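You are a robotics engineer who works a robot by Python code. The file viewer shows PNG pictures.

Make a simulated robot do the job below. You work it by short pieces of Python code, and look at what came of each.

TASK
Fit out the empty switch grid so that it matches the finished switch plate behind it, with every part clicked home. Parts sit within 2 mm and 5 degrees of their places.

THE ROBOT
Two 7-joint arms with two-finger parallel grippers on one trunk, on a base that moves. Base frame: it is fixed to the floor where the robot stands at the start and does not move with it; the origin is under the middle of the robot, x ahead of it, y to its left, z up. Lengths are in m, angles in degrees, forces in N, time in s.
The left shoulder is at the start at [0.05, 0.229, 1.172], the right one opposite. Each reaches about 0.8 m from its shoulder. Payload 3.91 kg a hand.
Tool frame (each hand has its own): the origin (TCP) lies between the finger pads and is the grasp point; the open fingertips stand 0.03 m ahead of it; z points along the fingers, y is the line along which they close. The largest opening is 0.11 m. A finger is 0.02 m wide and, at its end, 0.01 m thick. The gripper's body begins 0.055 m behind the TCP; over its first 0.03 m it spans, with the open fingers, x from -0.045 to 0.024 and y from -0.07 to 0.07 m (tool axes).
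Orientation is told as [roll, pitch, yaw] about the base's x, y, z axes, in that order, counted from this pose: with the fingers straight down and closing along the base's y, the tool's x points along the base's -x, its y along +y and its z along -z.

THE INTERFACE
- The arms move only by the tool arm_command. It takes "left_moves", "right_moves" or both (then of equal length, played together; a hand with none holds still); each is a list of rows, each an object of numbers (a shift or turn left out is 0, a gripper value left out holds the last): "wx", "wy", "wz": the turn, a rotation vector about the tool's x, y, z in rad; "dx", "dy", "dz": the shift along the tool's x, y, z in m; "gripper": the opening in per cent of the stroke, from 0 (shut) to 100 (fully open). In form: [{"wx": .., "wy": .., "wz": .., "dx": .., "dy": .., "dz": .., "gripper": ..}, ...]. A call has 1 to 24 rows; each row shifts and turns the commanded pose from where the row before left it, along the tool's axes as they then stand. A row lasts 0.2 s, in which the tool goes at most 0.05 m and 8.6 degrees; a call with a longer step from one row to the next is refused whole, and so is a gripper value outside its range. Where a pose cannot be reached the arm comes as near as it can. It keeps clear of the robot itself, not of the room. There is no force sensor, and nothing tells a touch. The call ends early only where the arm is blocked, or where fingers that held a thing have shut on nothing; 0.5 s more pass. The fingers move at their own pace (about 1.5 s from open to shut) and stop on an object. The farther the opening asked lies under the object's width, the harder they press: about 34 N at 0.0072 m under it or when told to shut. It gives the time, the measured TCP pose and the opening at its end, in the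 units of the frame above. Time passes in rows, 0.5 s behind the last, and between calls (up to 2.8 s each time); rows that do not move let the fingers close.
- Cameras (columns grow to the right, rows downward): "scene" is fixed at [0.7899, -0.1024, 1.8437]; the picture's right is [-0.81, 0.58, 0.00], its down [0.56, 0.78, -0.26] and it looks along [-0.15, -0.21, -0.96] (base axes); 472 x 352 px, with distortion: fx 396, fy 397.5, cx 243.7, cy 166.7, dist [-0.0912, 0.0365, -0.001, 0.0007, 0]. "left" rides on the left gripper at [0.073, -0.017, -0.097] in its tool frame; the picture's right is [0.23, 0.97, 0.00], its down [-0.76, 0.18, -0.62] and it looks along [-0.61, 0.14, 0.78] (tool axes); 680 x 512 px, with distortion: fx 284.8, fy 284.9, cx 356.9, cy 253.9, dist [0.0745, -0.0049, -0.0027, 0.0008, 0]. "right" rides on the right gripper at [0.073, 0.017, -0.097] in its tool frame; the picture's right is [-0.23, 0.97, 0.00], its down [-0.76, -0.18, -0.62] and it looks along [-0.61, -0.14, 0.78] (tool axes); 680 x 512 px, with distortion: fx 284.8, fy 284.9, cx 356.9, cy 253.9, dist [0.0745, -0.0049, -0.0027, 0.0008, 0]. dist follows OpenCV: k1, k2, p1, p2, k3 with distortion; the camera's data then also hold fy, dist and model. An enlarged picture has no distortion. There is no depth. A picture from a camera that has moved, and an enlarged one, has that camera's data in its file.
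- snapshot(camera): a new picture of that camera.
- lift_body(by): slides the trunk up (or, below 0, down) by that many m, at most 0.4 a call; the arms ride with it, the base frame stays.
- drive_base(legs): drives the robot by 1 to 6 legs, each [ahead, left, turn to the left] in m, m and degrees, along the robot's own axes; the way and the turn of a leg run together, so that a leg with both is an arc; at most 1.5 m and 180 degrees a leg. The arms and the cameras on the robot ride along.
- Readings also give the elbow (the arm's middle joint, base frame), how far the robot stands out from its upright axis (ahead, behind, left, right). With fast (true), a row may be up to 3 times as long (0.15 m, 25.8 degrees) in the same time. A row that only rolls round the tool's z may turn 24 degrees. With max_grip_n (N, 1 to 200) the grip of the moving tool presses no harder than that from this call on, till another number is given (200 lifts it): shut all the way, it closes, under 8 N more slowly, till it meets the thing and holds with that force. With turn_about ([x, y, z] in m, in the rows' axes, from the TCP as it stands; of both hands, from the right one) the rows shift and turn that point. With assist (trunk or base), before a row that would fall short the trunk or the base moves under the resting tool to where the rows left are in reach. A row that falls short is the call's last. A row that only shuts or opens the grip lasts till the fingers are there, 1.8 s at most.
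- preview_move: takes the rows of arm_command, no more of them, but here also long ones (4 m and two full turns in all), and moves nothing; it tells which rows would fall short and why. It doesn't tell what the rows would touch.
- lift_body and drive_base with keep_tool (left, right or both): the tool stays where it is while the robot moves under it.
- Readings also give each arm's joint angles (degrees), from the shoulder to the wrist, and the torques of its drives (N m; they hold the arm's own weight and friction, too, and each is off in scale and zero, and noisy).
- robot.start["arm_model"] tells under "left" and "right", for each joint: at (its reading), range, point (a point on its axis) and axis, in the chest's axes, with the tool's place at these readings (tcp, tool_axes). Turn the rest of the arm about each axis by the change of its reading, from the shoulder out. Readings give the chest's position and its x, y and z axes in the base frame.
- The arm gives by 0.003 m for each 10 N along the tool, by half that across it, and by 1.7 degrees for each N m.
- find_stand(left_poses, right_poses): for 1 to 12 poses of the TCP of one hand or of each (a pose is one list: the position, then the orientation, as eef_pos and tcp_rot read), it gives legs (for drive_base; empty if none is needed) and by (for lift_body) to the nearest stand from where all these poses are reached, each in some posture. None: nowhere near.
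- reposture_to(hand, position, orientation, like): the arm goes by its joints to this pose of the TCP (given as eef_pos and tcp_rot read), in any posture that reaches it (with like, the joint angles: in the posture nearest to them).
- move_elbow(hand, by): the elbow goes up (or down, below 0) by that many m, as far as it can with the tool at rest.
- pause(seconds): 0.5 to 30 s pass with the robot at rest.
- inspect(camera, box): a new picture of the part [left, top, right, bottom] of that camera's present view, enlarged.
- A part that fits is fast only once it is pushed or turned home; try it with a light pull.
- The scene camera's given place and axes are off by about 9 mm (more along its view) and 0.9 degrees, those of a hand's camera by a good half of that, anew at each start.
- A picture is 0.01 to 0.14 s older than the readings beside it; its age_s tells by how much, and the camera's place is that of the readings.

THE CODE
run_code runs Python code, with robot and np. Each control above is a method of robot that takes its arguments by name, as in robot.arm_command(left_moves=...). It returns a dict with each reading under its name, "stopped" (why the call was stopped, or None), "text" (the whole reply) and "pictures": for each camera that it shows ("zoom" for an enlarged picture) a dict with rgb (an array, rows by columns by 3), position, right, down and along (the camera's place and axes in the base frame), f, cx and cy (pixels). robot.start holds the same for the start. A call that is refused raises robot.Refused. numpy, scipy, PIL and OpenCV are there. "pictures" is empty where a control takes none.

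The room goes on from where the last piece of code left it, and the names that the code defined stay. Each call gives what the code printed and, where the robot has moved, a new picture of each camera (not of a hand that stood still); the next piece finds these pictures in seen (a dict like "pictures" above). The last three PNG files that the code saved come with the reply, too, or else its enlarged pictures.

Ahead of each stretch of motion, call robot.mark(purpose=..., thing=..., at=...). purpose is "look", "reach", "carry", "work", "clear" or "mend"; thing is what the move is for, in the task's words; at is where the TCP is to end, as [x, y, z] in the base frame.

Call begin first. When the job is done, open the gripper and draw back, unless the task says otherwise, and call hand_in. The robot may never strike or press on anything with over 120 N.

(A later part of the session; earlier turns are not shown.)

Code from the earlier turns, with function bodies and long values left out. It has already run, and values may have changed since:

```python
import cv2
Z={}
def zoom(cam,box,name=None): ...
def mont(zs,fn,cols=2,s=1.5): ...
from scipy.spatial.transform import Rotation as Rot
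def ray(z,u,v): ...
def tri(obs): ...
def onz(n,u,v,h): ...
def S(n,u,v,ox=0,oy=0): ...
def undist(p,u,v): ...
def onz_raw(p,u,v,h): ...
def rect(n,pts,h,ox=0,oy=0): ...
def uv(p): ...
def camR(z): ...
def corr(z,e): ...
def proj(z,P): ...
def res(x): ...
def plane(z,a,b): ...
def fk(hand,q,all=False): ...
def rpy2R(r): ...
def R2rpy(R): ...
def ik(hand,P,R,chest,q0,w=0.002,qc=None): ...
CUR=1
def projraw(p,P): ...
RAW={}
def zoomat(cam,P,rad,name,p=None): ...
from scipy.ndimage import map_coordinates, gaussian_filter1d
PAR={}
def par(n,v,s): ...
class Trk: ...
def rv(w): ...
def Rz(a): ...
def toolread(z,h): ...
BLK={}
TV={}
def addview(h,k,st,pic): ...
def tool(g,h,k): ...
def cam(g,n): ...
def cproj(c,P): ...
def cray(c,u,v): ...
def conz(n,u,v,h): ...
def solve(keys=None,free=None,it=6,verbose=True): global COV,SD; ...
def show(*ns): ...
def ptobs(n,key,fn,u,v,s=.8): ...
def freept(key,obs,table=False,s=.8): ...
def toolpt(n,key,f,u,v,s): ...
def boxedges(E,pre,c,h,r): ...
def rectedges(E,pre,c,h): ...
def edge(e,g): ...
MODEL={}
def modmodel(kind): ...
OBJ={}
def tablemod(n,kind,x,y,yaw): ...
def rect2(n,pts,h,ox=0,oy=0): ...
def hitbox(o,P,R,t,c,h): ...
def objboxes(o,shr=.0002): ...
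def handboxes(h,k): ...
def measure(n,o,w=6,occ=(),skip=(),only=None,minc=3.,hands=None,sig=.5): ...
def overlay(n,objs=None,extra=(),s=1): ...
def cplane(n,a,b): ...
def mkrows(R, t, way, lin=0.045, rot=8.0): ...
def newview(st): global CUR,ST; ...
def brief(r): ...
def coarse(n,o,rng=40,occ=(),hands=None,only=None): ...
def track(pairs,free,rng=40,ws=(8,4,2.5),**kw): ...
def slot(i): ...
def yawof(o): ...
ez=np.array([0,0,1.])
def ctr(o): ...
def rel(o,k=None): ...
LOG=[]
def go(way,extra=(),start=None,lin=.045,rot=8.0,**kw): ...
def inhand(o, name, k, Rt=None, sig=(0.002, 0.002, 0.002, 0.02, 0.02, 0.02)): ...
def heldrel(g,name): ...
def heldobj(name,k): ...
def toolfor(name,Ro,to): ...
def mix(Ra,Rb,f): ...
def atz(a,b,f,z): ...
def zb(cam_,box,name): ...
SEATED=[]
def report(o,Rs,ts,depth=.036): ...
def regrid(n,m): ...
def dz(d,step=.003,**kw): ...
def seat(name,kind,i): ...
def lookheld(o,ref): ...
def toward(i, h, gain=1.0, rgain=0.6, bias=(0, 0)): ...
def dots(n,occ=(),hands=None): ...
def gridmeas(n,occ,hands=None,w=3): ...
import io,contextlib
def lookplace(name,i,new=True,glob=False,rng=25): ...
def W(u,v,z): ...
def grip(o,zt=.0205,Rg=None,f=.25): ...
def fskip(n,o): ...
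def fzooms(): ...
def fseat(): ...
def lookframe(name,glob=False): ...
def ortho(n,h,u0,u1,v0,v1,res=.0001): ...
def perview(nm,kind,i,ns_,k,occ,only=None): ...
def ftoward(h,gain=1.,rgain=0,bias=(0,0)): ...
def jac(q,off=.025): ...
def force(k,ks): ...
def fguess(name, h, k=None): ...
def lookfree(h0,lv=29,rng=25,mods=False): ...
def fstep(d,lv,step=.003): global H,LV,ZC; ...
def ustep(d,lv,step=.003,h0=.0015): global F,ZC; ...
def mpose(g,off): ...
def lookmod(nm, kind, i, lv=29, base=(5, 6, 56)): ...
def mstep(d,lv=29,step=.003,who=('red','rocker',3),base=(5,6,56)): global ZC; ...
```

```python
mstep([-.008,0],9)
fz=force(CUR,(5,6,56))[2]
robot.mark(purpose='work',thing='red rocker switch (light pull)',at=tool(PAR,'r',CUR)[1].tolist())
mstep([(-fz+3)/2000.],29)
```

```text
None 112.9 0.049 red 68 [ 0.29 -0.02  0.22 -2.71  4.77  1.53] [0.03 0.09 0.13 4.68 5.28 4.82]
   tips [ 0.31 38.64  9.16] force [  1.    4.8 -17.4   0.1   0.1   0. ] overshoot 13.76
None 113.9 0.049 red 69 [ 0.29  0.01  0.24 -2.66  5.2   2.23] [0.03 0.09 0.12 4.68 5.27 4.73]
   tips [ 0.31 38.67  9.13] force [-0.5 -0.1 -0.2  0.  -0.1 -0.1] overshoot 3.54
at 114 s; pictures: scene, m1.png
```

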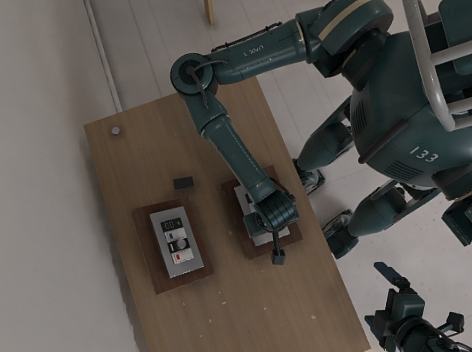

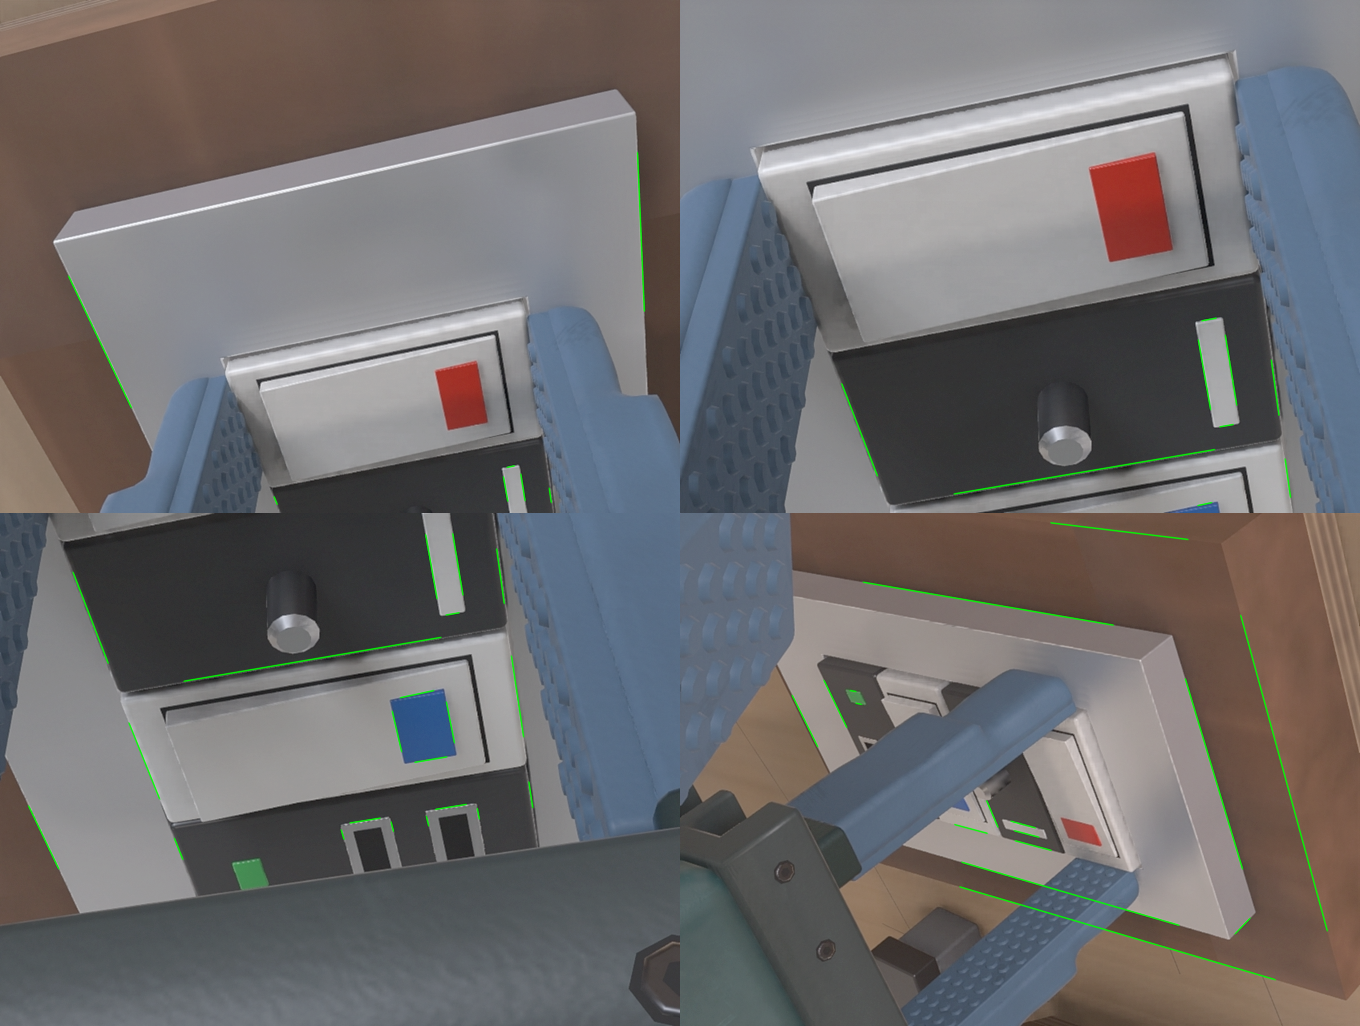

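```python
mstep([.002],29)
par('kd',[.01,.015,.001],[.002,.002,.0005]);par('sd',[.003,.009,.0012,.0012],[.001,.002,.0005,.0005])
AN=np.linspace(0,2*np.pi,96,endpoint=False);DIRS=np.c_[np.cos(np.linspace(0,2*np.pi,720,endpoint=False)),np.sin(np.linspace(0,2*np.pi,720,endpoint=False))]
def revolve(pr): return np.concatenate([np.c_[r*np.cos(AN),r*np.sin(AN),np.full(len(AN),z)] for r,z in pr])
def knobpts(g):
    R,Hh,r=g['kd'];a=np.linspace(0,np.pi/2,5)
    return revolve([(R-r+r*np.cos(x),-r+r*np.sin(x)) for x in a]+[(R-r+r*np.cos(x),-Hh+r-r*np.sin(x)) for x in a])
def shaftpts(g): R,Hh,a,b=g['sd'];return revolve([(R,0),(R,Hh-b),(R-a,Hh)])
CV={}
def hull2(g,n,o):
    R,t=CV[o][1](g);P=CV[o][0](g)@R.T+t;q=cproj(cam(g,n),P);idx=cv2.convexHull((q*16).astype(np.float32),returnPoints=False)[:,0];return q[idx],P[idx]
def hulldist(q,p):
    e=np.roll(q,-1,0)-q;nn=np.c_[e[:,1],-e[:,0]];nn/=np.linalg.norm(nn,axis=1)[:,None]+1e-12
    if ((q-q.mean(0))*nn).sum()<0: nn=-nn
    return (p@nn.T-(q*nn).sum(1)).max(1)
def cvmeas(n,o,w=5,occ=(),hands=(),minc=2.5,keep=None):
    q,P=hull2(PAR,n,o);c=cam(PAR,n);img=Z[n]['rgb'].astype(np.float32);Hh,Ww=img.shape[:2]
    q=np.vstack([q,q[:1]]);P=np.vstack([P,P[:1]]);s=np.r_[0,np.cumsum(np.linalg.norm(np.diff(q,axis=0),axis=1))];N=int(np.clip(s[-1]/12,12,48))
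    at=lambda x,A:np.stack([np.interp(x%s[-1],s,A[:,j]) for j in range(A.shape[1])],-1)
    boxes=sum([objboxes(x,-.0003) for x in occ],[])+sum([handboxes(*hk) for hk in hands],[]);out=[];offs=np.arange(-w-3,w+3.01,.25)
    for x in np.linspace(0,s[-1],N,endpoint=False):
        xs=x+np.linspace(-5,5,9);p=at(xs,q);tv=at(xs+2,q)-at(xs-2,q);tv/=np.linalg.norm(tv,axis=1)[:,None];nv=np.c_[tv[:,1],-tv[:,0]];P3=at(xs,P)
        if p.min()<w+3 or p[:,0].max()>Ww-w-4 or p[:,1].max()>Hh-w-4 or any(hitbox(c[1],P3,*B).any() for B in boxes) or (keep and not keep(p[4],P3[4])): continue
        X=p[:,None]+offs[None,:,None]*nv[:,None];pr=np.stack([map_coordinates(img[...,ch],[X[...,1],X[...,0]],order=1) for ch in range(3)],-1).mean(0)
        m=np.linalg.norm(gaussian_filter1d(pr,2.5,axis=0,order=1)*4,axis=1);pk=[i for i in np.where((m[1:-1]>=m[:-2])&(m[1:-1]>m[2:]))[0]+1 if abs(offs[i])<=w]
        if not pk: continue
        i=max(pk,key=lambda i:m[i]*np.exp(-.5*(offs[i]/(.6*w))**2))
        if m[i]>minc: out.append(np.r_[p[4]+nv[4]*(offs[i]+.125*(m[i-1]-m[i+1])/(m[i-1]-2*m[i]+m[i+1])),.8*(1+4/m[i])])
    BLK.pop(('c',n,o),None);CM[n,o]=out=np.array(out).reshape(-1,3)
    if len(out): BLK['c',n,o]=lambda g:hulldist(hull2(g,n,o)[0],out[:,:2])/out[:,2]
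CM={}
def cvover(n,os_,img=None):
    img=overlay(n) if img is None else img
    for o in os_:
        cv2.polylines(img,[(hull2(PAR,n,o)[0]*16).round().astype(np.int32)],True,(255,255,0),1,cv2.LINE_AA,4)
        if ('c',n,o) in BLK:
            for p,r in zip(CM[n,o],BLK['c',n,o](PAR)): cv2.circle(img,tuple(int(round(x*16)) for x in p[:2]),28,(0,255,0) if abs(r)<2 else (255,0,0),-1,cv2.LINE_AA,4)
    return img
par('oknob',PAR['Pknob'][:2],.01);CV['knob']=(knobpts,lambda g:(np.eye(3),np.r_[g['oknob'],g['tz'][0]+g['kd'][1]]))
CV['shaft0']=(shaftpts,OBJ['dim'][1]);CV['shaft']=(shaftpts,OBJ['Sdim'][1])
par('mk',[.0274],.003);CV['mknob']=(knobpts,lambda g:mpose(g,[0,.0127,g['mk'][0]]))
CP=[(n,'knob') for n in('s_knob','r1_knob','r3_knob','r11_knob','r12_knob')]+[(n,'shaft0') for n in('r11_dim','l1_dim')]+[(n,'shaft') for n in('r23_held','r56_f3','r41_f3','l27_grid','l52_grid')]+[(n,'mknob') for n in('s_model','l_model','l1_model')]
for w in(8,4,2.5):
    for n,o in CP: cvmeas(n,o,w)
    solve([q for q in BLK if q[0]=='c'],['kd','sd','oknob','mk'],it=4)
show('kd','sd','oknob','mk')
mont([cvover('r11_knob',['knob']),cvover('r3_knob',['knob']),cvover('r56_f3',['shaft']),cvover('l_model',['mknob'])],'m2.png',s=1)
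```

```text
None 114.4 0.049 red 70 [ 0.3   0.    0.25 -2.59  5.34  1.33] [0.03 0.09 0.12 4.69 5.28 4.74]
   tips [ 0.32 38.65  9.15] force [-0.4 -1.6  5.1 -0.  -0.  -0.1] overshoot 1.55
N 10 res 278 med 0.39 >3: 16
N 10 res 313 med 0.37 >3: 11
N 10 res 300 med 0.38 >3: 0
kd [10.18 15.19 -0.31] +- [0.11 0.05 0.11]
sd [2.96 9.81 1.56 1.62] +- [0.02 0.28 0.35 0.28]
oknob [ 847.85 -604.11] +- [0.01 0.03]
mk [28.1] +- [0.18]
at 114 s; pictures: scene, m1.png, m2.png
```

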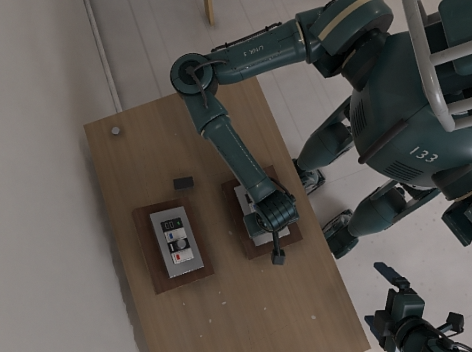

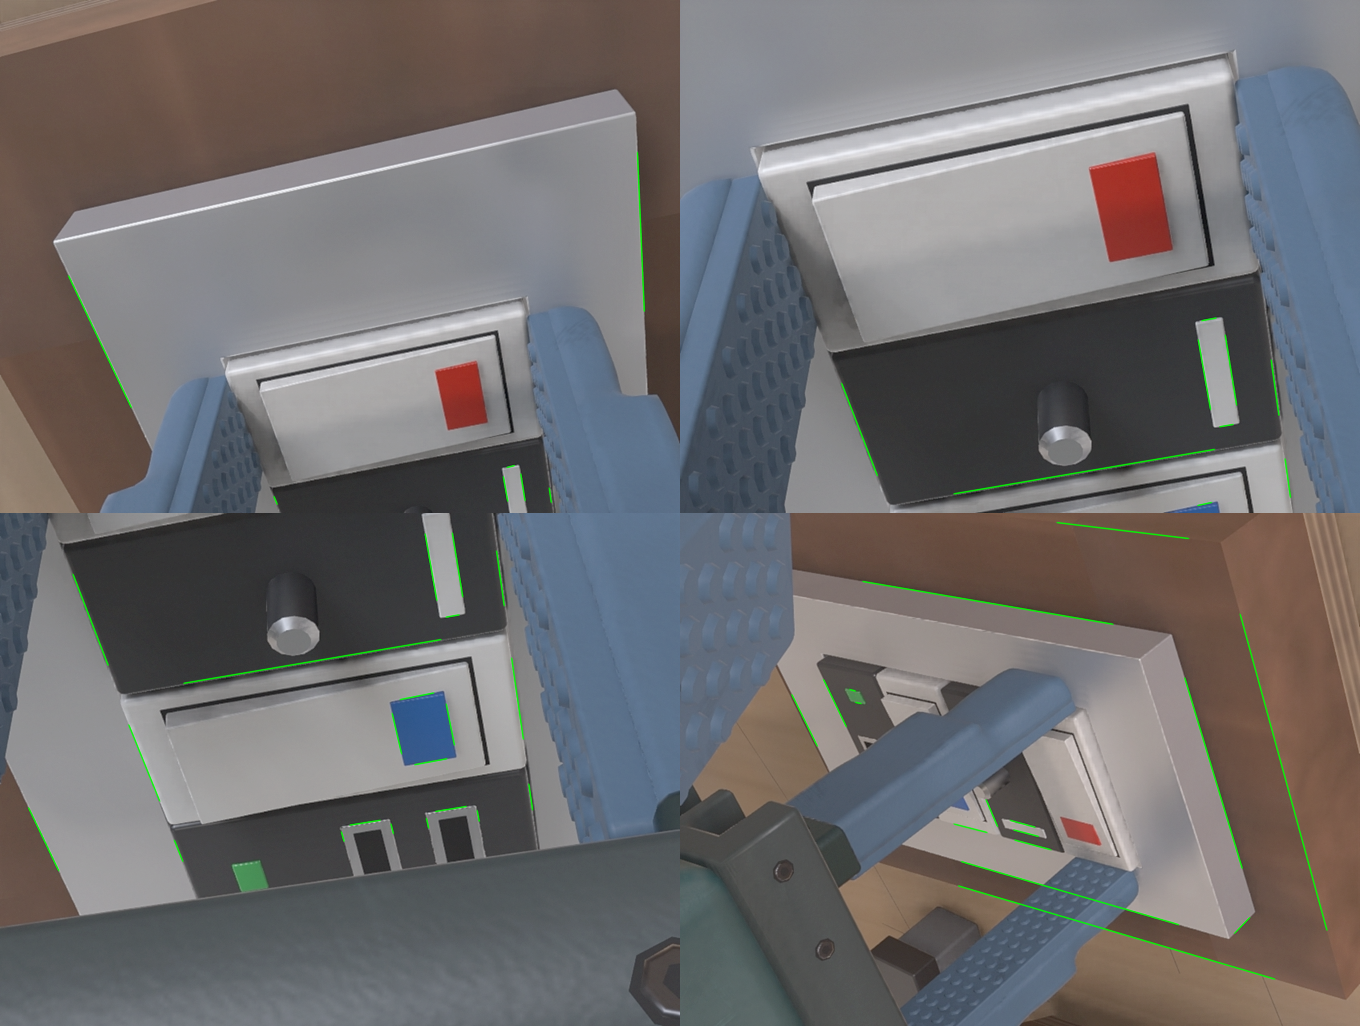

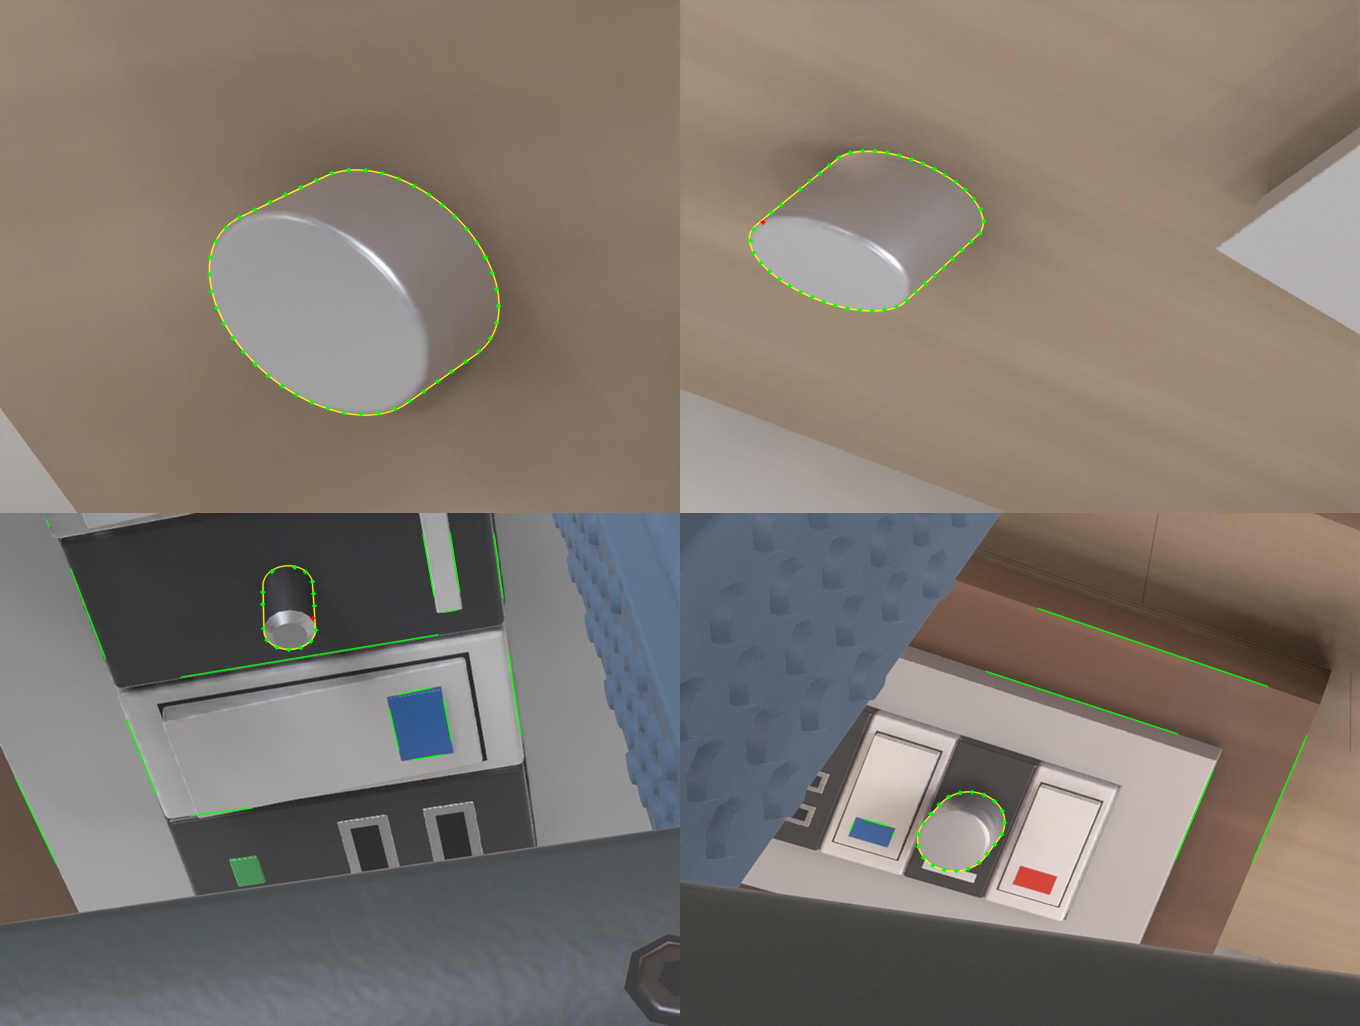

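```python
def knobpts(g):
    R,Hh,r,rb=g['kd'];r=abs(r);a=np.linspace(0,np.pi/2,5)
    return revolve([(R-r+r*np.cos(x),-r+r*np.sin(x)) for x in a]+[(rb,-Hh)])
par('kd',[.0105,.015,.0008,.0105],[.001,.001,.0003,.001])
for o in('knob','mknob'): CV[o]=(knobpts,CV[o][1])
for w in(4,2.5):
    for n,o in CP: cvmeas(n,o,w)
    solve([q for q in BLK if q[0]=='c'],['kd','sd','oknob','mk'],it=4)
show('kd','sd','oknob','mk')
for q in [q for q in BLK if q[2]=='Sred']: del BLK[q]
Rc,tc=tool(PAR,'r',CUR);pr=CV['knob'][1](PAR)[1];Rg=rpy2R([0,0,yawof('grid')-90]);t1=tc+ez*.026
rows1=mkrows(Rc,tc+ez*.0023,[(Rc,tc,None)])+[{'gripper':55}]+mkrows(Rc,tc,[(Rc,t1,None,.014)])
way=[(Rc,atz(t1,pr,.08,.965),None),(mix(Rc,Rg,.5),atz(t1,pr,.5,.965),33),(Rg,atz(t1,pr,.95,.94),None),(Rg,pr+ez*.06,None,.02)]
pv=robot.preview_move(right_moves=rows1+mkrows(Rc,t1,way+[(Rg,pr+ez*.02,None)]))['text'];print(pv)
if pv.startswith('every'):
    robot.mark(purpose='clear',thing='red rocker switch',at=t1.tolist())
    r=robot.arm_command(right_moves=rows1);newview(r);brief(r)
    F=lookfree(.0005,mods=True)
    robot.mark(purpose='reach',thing='dimmer knob',at=(pr+ez*.02).tolist())
    r=go(way)
    z=zoomat('right',pr-ez*.007,.02,'knob');n=f'r{CUR}_knob'
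    for w in(14,6,3): cvmeas(n,'knob',w);solve([('c',n,'knob')],[f'vr{CUR}'],it=4)
    R,t=tool(PAR,'r',CUR);print(R.T@(pr-t)*1000,t);mont([cvover(n,['knob'])],'m1.png',s=1,cols=1)
```

```text
N 11 res 307 med 0.45 >3: 12
N 11 res 293 med 0.4 >3: 0
kd [10.5  15.02  0.8  10.53] +- [0.02 0.14 0.22 0.02]
sd [2.96 9.81 1.56 1.62] +- [0.02 0.28 0.35 0.28]
oknob [ 847.89 -604.12] +- [0.01 0.03]
mk [28.44] +- [0.24]
every row is in reach
None 115.8 [0.6699, -0.1596, 0.947] [0.0, 0.1, -105.1] 0.0606 [86.6, 20.5, -92.6, 109.8, -94.3, 87.4, 14.5] [8.33, -0.3, 4.63, 0.03, -0.04, 0.0, -0.03] [0.3016, -0.14, 1.1711]
top [ 0.03 -0.09  0.45] bottom [ 0.04 -0.09  0.45] rot [-0.03 -0.07 -0.34]
tool rel. grid [ 0.46 38.66 31.51] [  -0.02    0.09 -104.96]
red 71 [ 0.31 -0.06  0.16 -1.84  3.23  0.64] [0.02 0.07 0.08 4.53 3.4  2.81]
dim 71 [ 0.22  0.22  0.15  4.84  4.36 -5.69] [0.02 0.08 0.09 4.11 2.89 2.31]
blue 71 [ 0.1  -0.04  0.1  -3.22 -0.9   4.57] [0.03 0.13 0.12 4.61 3.69 3.75]
usb 71 [-0.03  0.22  0.13 -1.82  0.96  3.12] [0.03 0.17 0.15 3.59 3.45 3.54]
view 72 13 rows; aim [ 0.8479 -0.6041  0.915 ] [   0.        0.     -104.7908]
None 118.8 [0.8467, -0.6056, 0.9151] [0.3, 0.0, -105.0] 0.0359 [83.1, 54.0, -91.6, 58.4, -89.8, 81.5, -70.6] [9.01, 1.23, 4.04, 0.34, -0.09, -0.14, 0.09] [0.3, -0.1403, 1.1715]
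N 6 res 48 med 0.34 >3: 0
N 6 res 48 med 0.33 >3: 0
N 6 res 48 med 0.33 >3: 0
[ 2.5788  1.7705 58.9237] [ 0.8452 -0.6061  0.9139]
at 119 s; pictures: scene, right, m1.png
```

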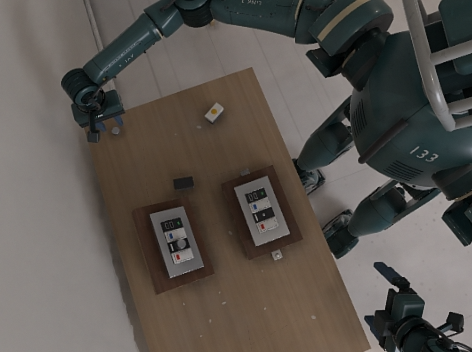

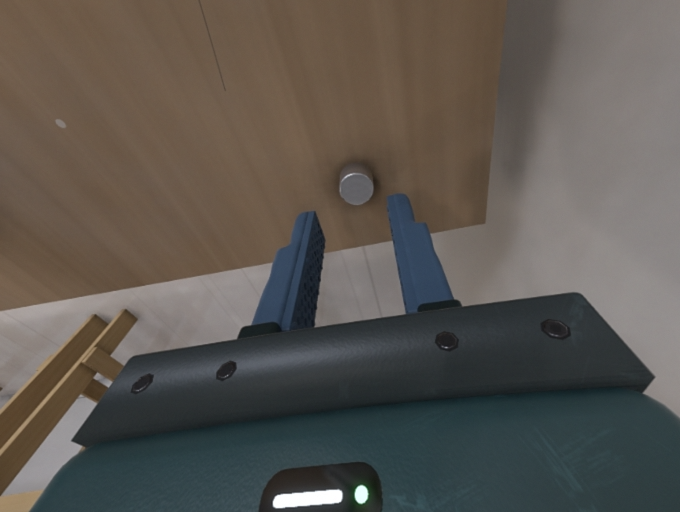

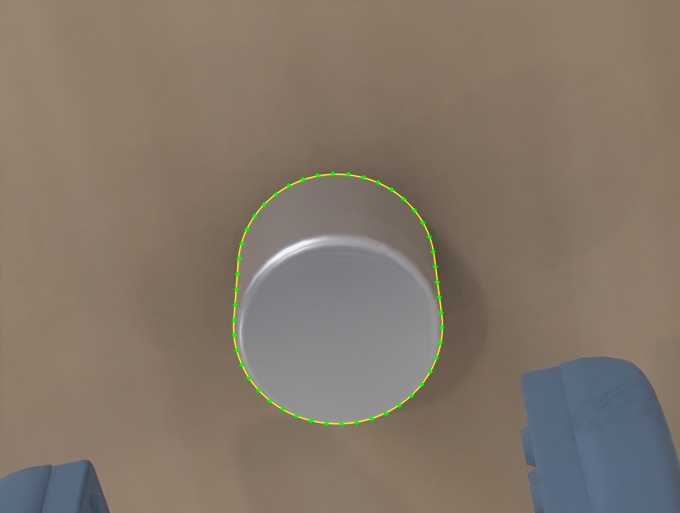

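```python
Rc,tc=tool(PAR,'r',CUR);aim=LOG[-1][1]
r=go([(Rg,pr+ez*.033,None,.02),(Rg,pr+ez*.021,None,.008)],extra=[{'gripper':0}],start=(mix(Rc,aim[0],.5),tc+(aim[1]-tc)*.3))
def knobobj(k,init,sig):
    par(f'k{k}',init,sig)
    def pf(g):
        R,t=tool(g,'r',k);e=g[f'k{k}'];return R@rv([e[3],e[4],0])@np.diag([1.,-1,-1]),t+R@e[:3]
    CV[f'K{k}']=(knobpts,pf);return f'K{k}'
R,t=tool(PAR,'r',CUR);e=R.T@(pr-t);K=knobobj(CUR,[e[0],0,e[2],0,0],[.002,.0003,.002,.004,.006]);n=zb('right',[297,175,411,260],'knob')
for w in(14,6,3): cvmeas(n,K,w,hands=[('r',CUR)]);solve([('c',n,K)],[f'k{CUR}'],it=4)
show(f'k{CUR}');mont([cvover(n,[K])],'m1.png',s=1,cols=1);KK=CUR
```

```text
view 73 5 rows; aim [ 0.8479 -0.6041  0.876 ] [   0.        0.     -104.7908]
None 120.6 [0.8461, -0.6052, 0.8783] [0.0, 0.0, -105.0] 0.0199 [79.0, 51.8, -91.7, 55.1, -89.5, 77.5, -71.7] [9.05, 1.56, 3.65, 0.0, -0.01, -0.06, 0.03] [0.2997, -0.1401, 1.1715]
N 5 res 25 med 0.38 >3: 0
N 5 res 27 med 0.39 >3: 1
N 5 res 26 med 0.27 >3: 0
k73 [ 0.55  0.12 20.78 -1.69 -0.96] +- [0.14 0.06 0.19 3.76 5.89]
at 121 s; pictures: scene, right, m1.png
```

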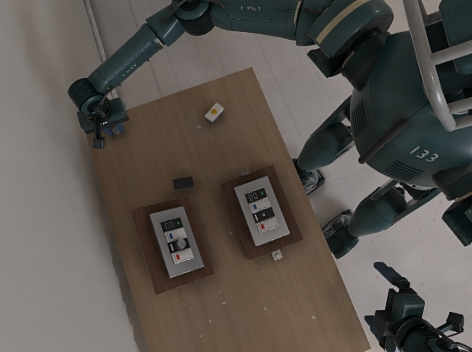

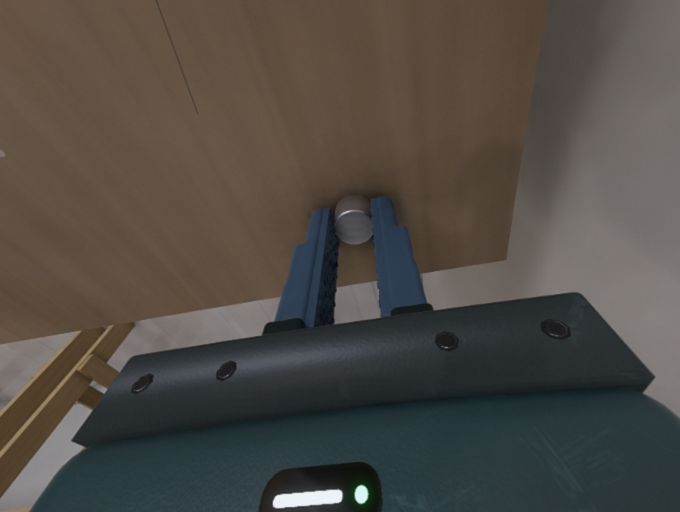

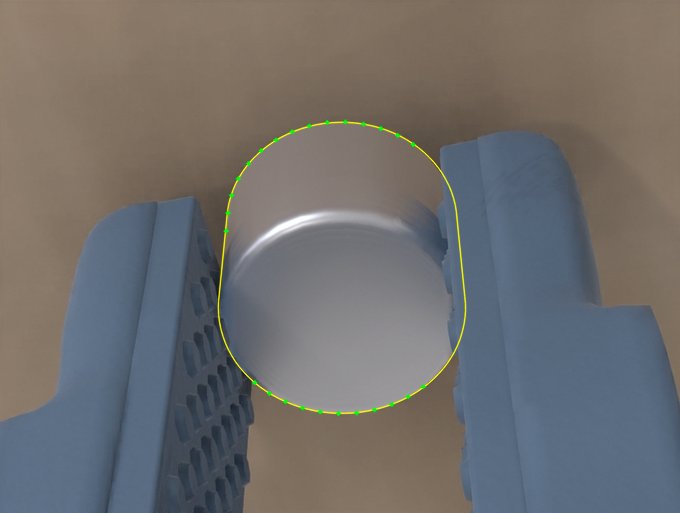

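```python
# settle the seated parts' poses from the last clear view
PAR['qred']=np.array([.0003,-.00004,.00016,-.002,.003,.001]);PAR['qdim']=np.array([.00023,0,-.00007,0,0,-.001]);PAR['qusb']=np.array([-.00004,.00008,-.00005,-.0015,0,.003]);PAR['qblue']=np.array([.0001,-.00012,.00009,-.001,.001,.0046])
def kseat(): R,t=OBJ['Sdim'][1](PAR);return OBJ['grid'][1](PAR)[0],t+ez*.0162
Rc,tc=tool(PAR,'r',CUR);aim=LOG[-1][1];Rc,tc=mix(Rc,aim[0],.5),(tc+aim[1])/2
Rp=rpy2R([0,0,yawof('grid')-90]);tp=kseat()[1]-Rp@PAR[f'k{KK}'][:3]
robot.mark(purpose='carry',thing='dimmer knob',at=tp.tolist())
r=go([(Rc,atz(tc,tp,.005,tc[2]+.02),None),(mix(Rc,Rp,.3),atz(tc,tp,.25,.95),None),(Rp,atz(tc,tp,.96,.972),None),(Rp,tp+ez*.019,None,.011)],start=(Rc,tc))
def lookknob(lv=29,base=None):
    global KK,K
    k=CUR;o=F;occ=[o]+SEATED;hs=[('r',k),('l',k)];G=PAR['ogrid'][:3];ns=[]
    K=knobobj(k,PAR[f'k{KK}'],[.0005,.0002,.001,.003,.006]);KK=k
    MODEL['kb']=({},[(lambda g:[0,0,-.0075],lambda g:np.array([.0105,.0105,.0075]))]);OBJ['KB']=('kb',CV[K][1]);occ=occ+['KB']
    for j,(v0,v1,hu) in enumerate(((.03,.08,.046),(.0,.053,.028),(-.055,.002,.028))):
        q=projraw(RAW['right'],[G+W(a*hu,b,.012) for a in(-1,1) for b in(v0,v1)]);lo=np.maximum(q.min(0),0);hi=np.minimum(q.max(0),[680,340]);ns.append(zb('right',[*lo,*hi],f'f{j+1}'))
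    a=zb('right',[297,175,411,260],'knob');d=zb('left',[205,185,335,283],'grid');d2=zb('left',[205,196,319,281],'knob')
    with contextlib.redirect_stdout(io.StringIO()):
        track([(ns[1],'Sred')],[f'vr{k}'],occ=occ,rng=25,skip=('b',))
        Rl_,tl_=tool(PAR,'l',lv);e=PAR[f'vl{k}'];e[:3]=tl_-TV['l',k][1];e[3:]=Rot.from_matrix(Rl_@TV['l',k][0].T).as_rotvec()
        for w in(7,4,2.5):
            for n in ns+[d,d2]:
                measure(n,o,w,skip=fskip(n,o)+('j','i'),occ=SEATED+['KB'],hands=hs)
                for s in SEATED: measure(n,s,w,occ=occ,skip=('b',) if s=='Sred' else('b','h'),hands=hs)
            measure(d,'wood',w,occ=occ,hands=hs)
            for n in(a,d2): cvmeas(n,K,w,hands=hs,occ=SEATED)
            cvmeas(d2,'shaft',min(w,3),occ=['KB'],hands=hs)
            solve([q for q in BLK if q[1] in ns+[a,d,d2]],[f'vr{k}',f'vl{k}',f'k{k}'],it=4)
    R,t=CV[K][1](PAR);Rs,ts=kseat()
    print('knob top',(1000*Rs.T@(t-ts)).round(2),'bottom',(1000*(Rs.T@(t-.015*R[:,2]-ts)+[0,0,.015])).round(2),'tilt',np.degrees(Rs.T@R[:,2])[:2].round(2));show(f'k{k}')
    if base: print('force',force(k,base))
    mont([overlay(ns[1]),cvover(a,[K]),overlay(ns[0]),cvover(d2,[K,'shaft'])],'m1.png',s=1)
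lookknob()
```

```text
view 74 15 rows; aim [ 0.6622 -0.1855  0.9539] [   0.        0.     -104.7908]
None 124.0 [0.663, -0.1846, 0.9547] [0.0, 0.0, -105.1] 0.0199 [86.9, 25.3, -92.2, 114.3, -94.1, 87.8, 14.1] [8.05, -0.05, 4.6, 0.16, -0.03, -0.12, -0.06] [0.3003, -0.1412, 1.1726]
knob top [ 0.48  0.9  18.33] bottom [ 0.52  0.95 18.33] tilt [-0.16 -0.19]
k74 [ 0.19 -0.02 21.47 -2.67  1.91] +- [0.1  0.04 0.12 2.83 5.39]
at 124 s; pictures: scene, right, m1.png
```

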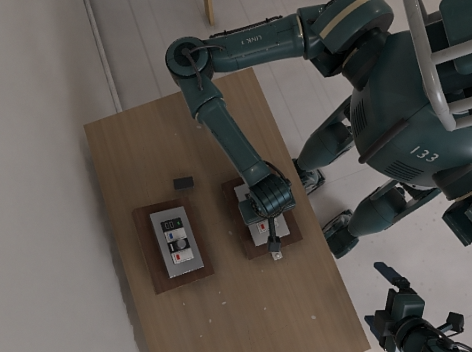

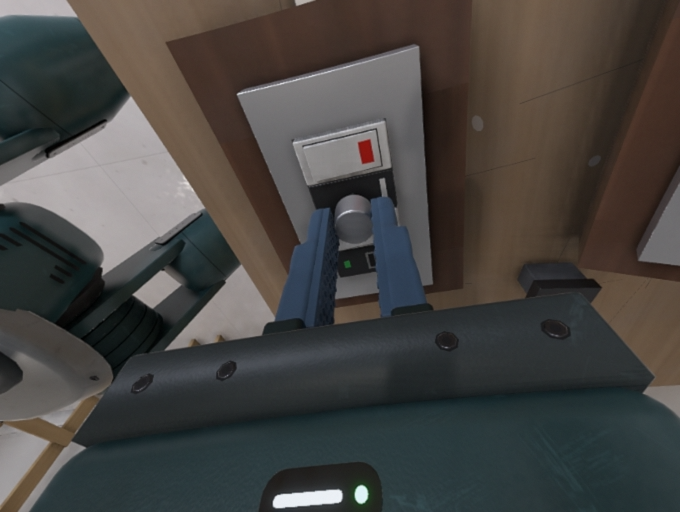

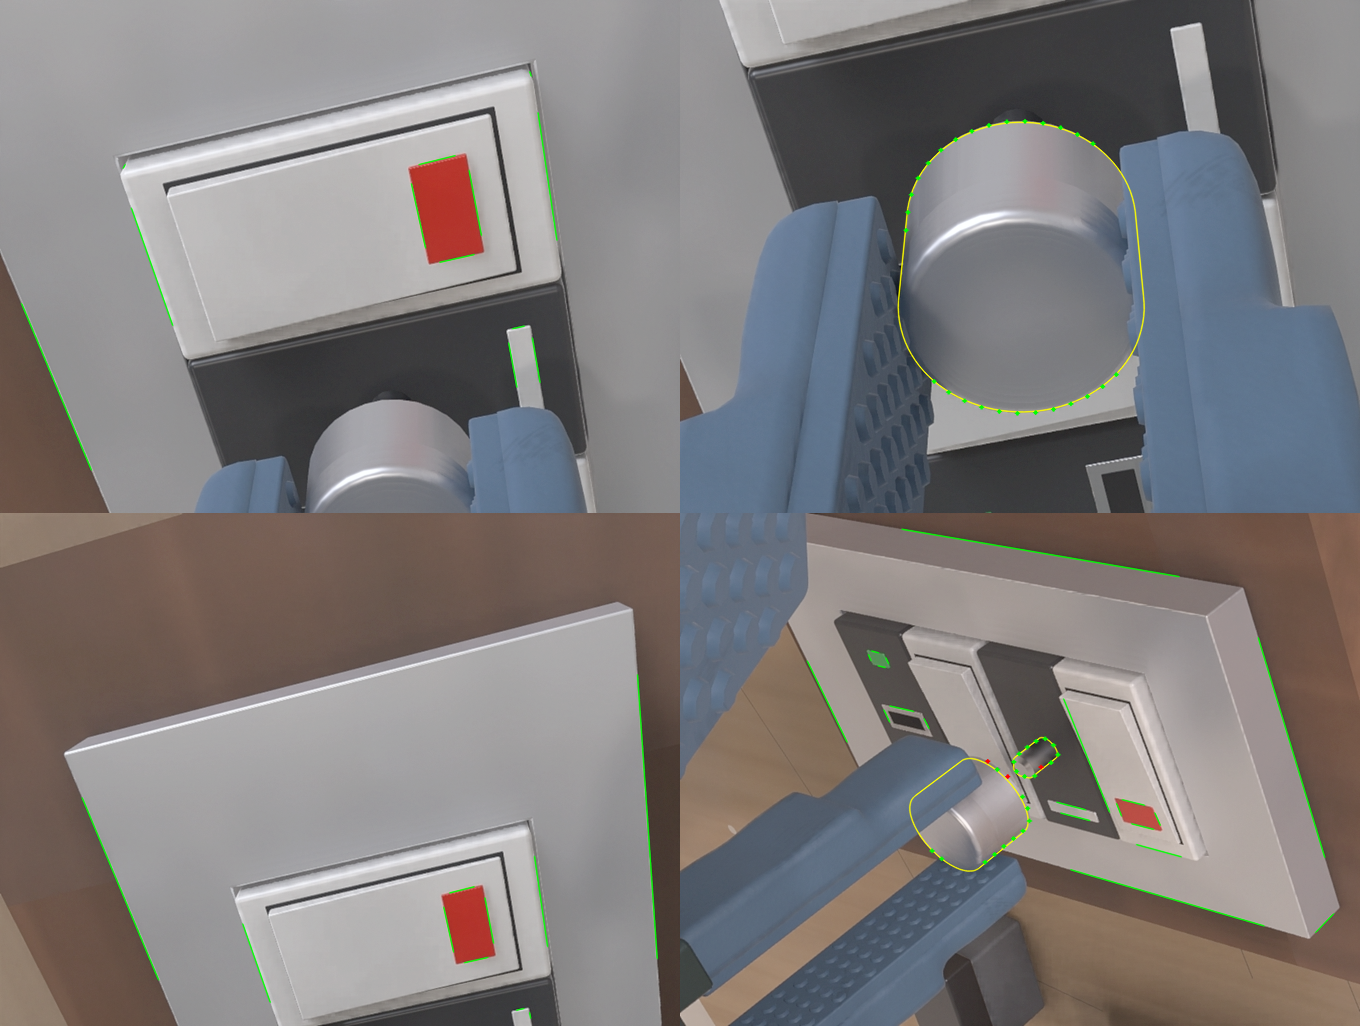

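```python
Rc,tc=tool(PAR,'r',CUR)
r=go([(Rc,tc+W(-.0003,-.0006,-.004),None),(Rc,tc+W(-.0003,-.0006,-.0088),None,.0025)])
lookknob()
```

```text
view 75 3 rows; aim [ 0.6627 -0.185   0.9452] [   0.005     0.082  -105.0065]
None 125.0 [0.6634, -0.1858, 0.9451] [0.0, 0.0, -105.0] 0.0199 [86.0, 25.4, -92.9, 114.3, -95.3, 87.2, 14.1] [7.94, 0.53, 4.36, 0.58, -0.11, -0.13, 0.12] [0.3003, -0.1412, 1.1726]
knob top [ 0.07 -0.3   9.07] bottom [ 0.12 -0.31  9.07] tilt [-0.23  0.04]
k75 [-0.05 -0.14 22.17 -4.57 -1.88] +- [0.1  0.05 0.12 2.86 5.52]
at 125 s; pictures: scene, right, m1.png
```

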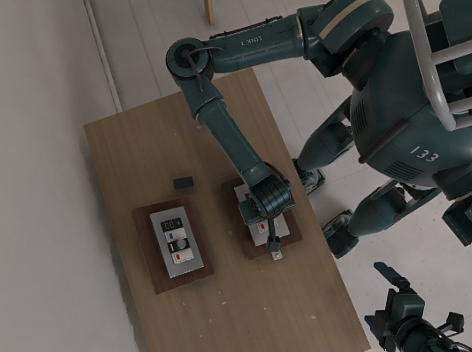

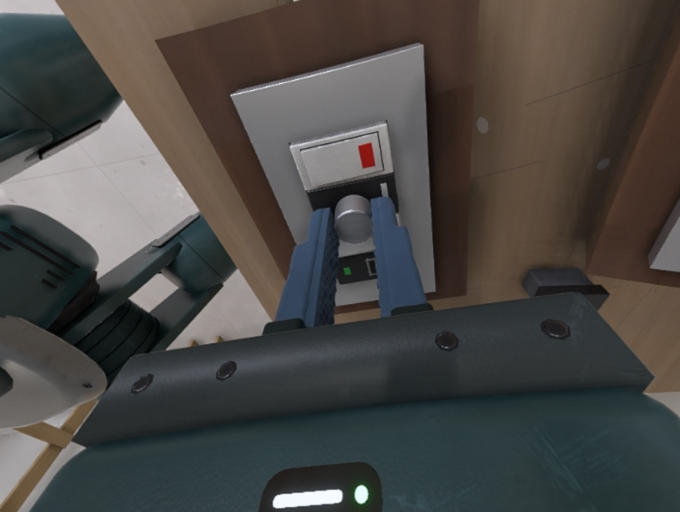

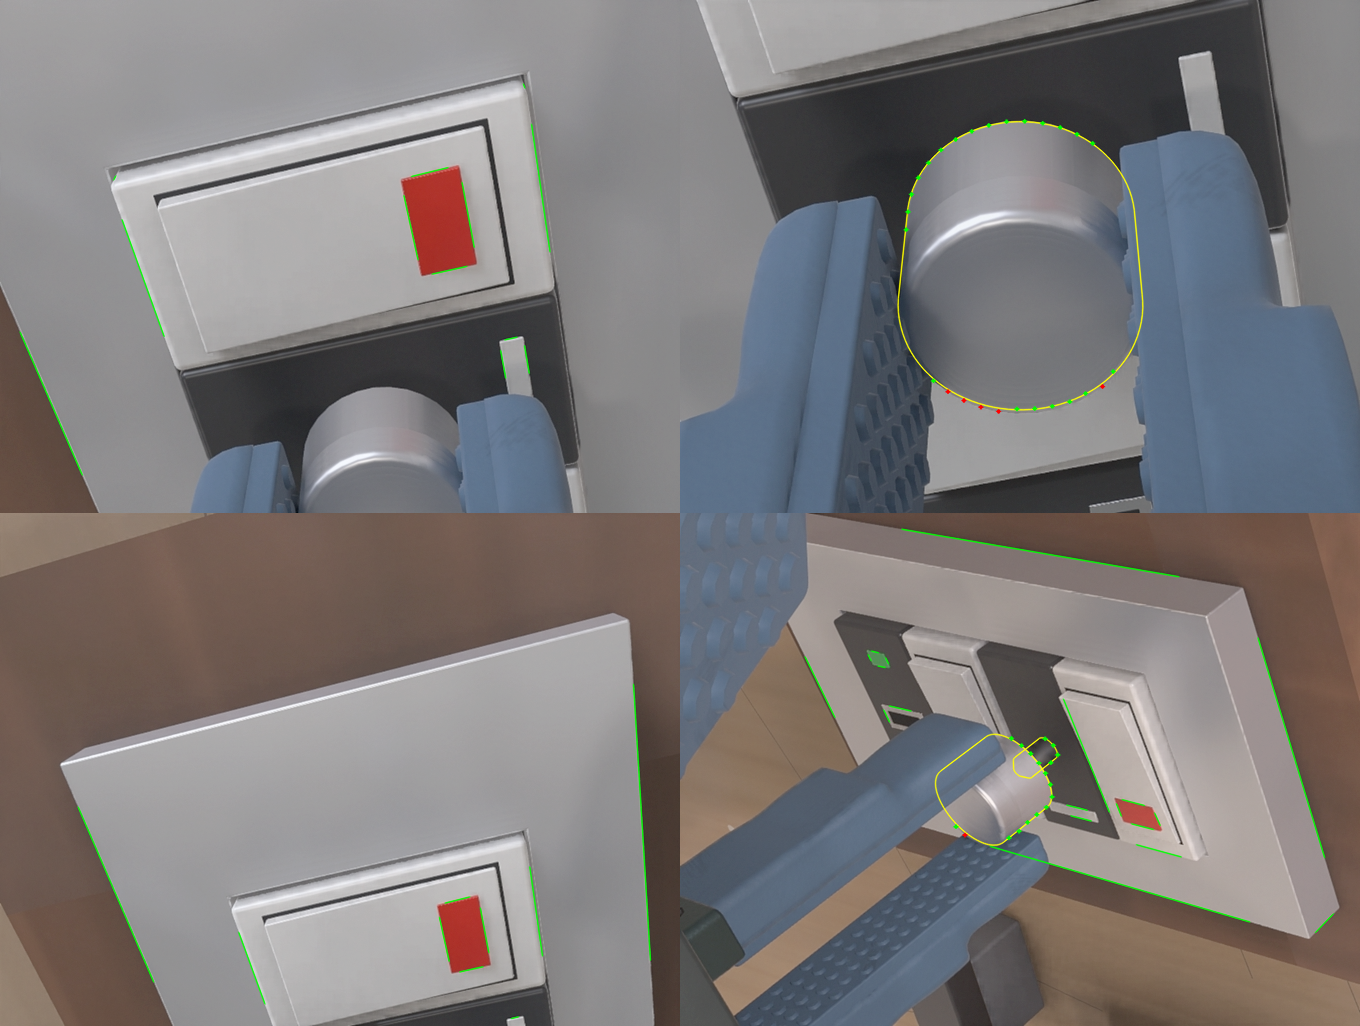

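```python
robot.mark(purpose='work',thing='dimmer knob (push onto the shaft)',at=tp.tolist())
ZC=tool(PAR,'r',CUR)[1][2]
def kstep(d,lv=29,step=.0025):
    global ZC
    r=dz(d,step=step);ZC+=np.sum(d);lookknob(lv,(74,75,13,14));R,t=tool(PAR,'r',CUR);print('tips',(1000*fseat()[0].T@(t+R[:,2]*.03-PAR['ogrid'][:3])).round(2),'overshoot',round(1000*(t[2]-ZC),2))
kstep([-.005])
```

```text
view 76 2 rows; aim [ 0.6626 -0.1853  0.9404] [  -0.0348    0.0692 -104.9735]
None 125.8 [0.6626, -0.1846, 0.9406] [0.0, 0.0, -105.1] 0.0199 [85.5, 25.4, -93.4, 114.2, -96.0, 86.7, 14.1] [7.75, -0.26, 4.19, 0.24, -0.07, -0.05, -0.05] [0.3003, -0.1412, 1.1726]
knob top [-0.04 -0.24  3.65] bottom [ 0.04 -0.28  3.65] tilt [-0.3   0.17]
k76 [-0.13 -0.16 22.44 -5.41 -5.33] +- [0.1  0.04 0.12 2.85 5.5 ]
force [ 0.1  0.1 -1.  -0.1  0.   0.1]
tips [ 0.35 12.6  24.23] overshoot -0.15
at 126 s; pictures: scene, right, m1.png
```

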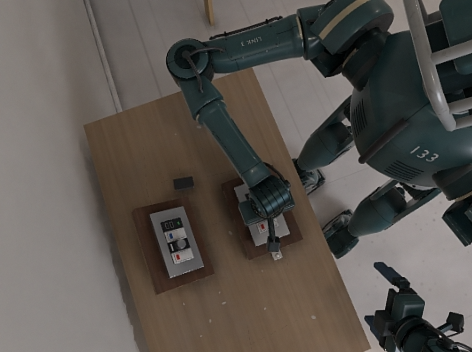

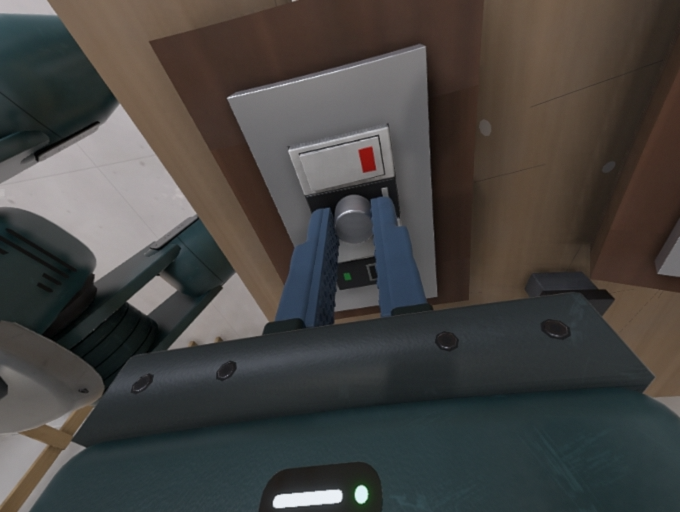

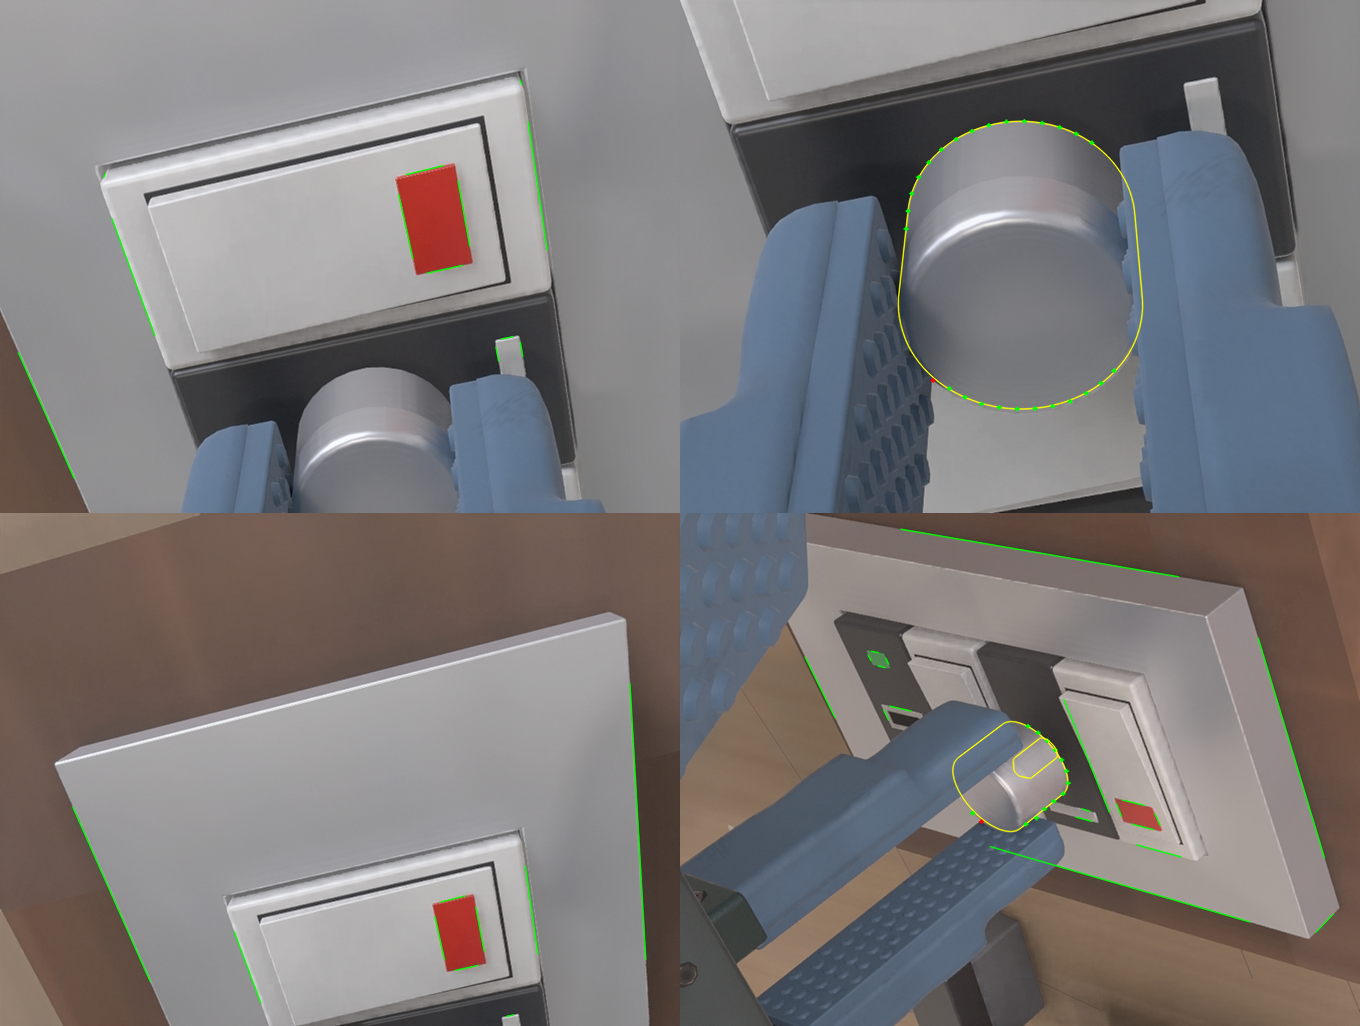

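```python
PAR[f'k{KK}']=PAR['k74'].copy()
kstep([-.0055])
PAR[f'k{KK}']=PAR['k74'].copy()
kstep([-.006,0],9)
```

```text
view 77 3 rows; aim [ 0.6625 -0.1852  0.9347] [  -0.0125    0.1403 -104.9988]
None 126.7 [0.6617, -0.1846, 0.9369] [0.1, 0.1, -105.0] 0.0199 [85.1, 25.3, -93.7, 114.0, -96.5, 86.4, 14.0] [7.27, -0.65, 3.85, 0.17, -0.06, -0.15, -0.05] [0.3, -0.1412, 1.1727]
knob top [ 0.08 -0.01 -0.1 ] bottom [ 0.15  0.03 -0.1 ] tilt [-0.25 -0.17]
k77 [-0.17 -0.11 22.4  -2.73  0.29] +- [0.1  0.05 0.12 2.86 5.58]
force [-0.1  0.7 -2.5 -0.1  0.   0.1]
tips [ 0.43 12.87 20.43] overshoot 1.56
view 78 4 rows; aim [ 0.6626 -0.1849  0.9304] [   0.0939    0.1562 -104.964 ]
None 127.6 [0.6615, -0.1844, 0.9367] [0.2, 0.3, -105.0] 0.0199 [85.0, 25.2, -93.7, 113.9, -96.7, 86.4, 14.0] [5.09, -0.19, 1.76, -0.26, -0.29, -0.65, 0.01] [0.3003, -0.1407, 1.1732]
knob top [-0.03  0.04 -0.25] bottom [ 0.06  0.1  -0.25] tilt [-0.34 -0.24]
k78 [-0.24 -0.08 22.4  -2.41  0.71] +- [0.1  0.05 0.12 2.86 5.6 ]
force [  0.6   2.4 -11.    0.    0.   -0. ]
tips [ 0.3  13.   20.28] overshoot 7.41
at 128 s; pictures: scene, right, m1.png
```

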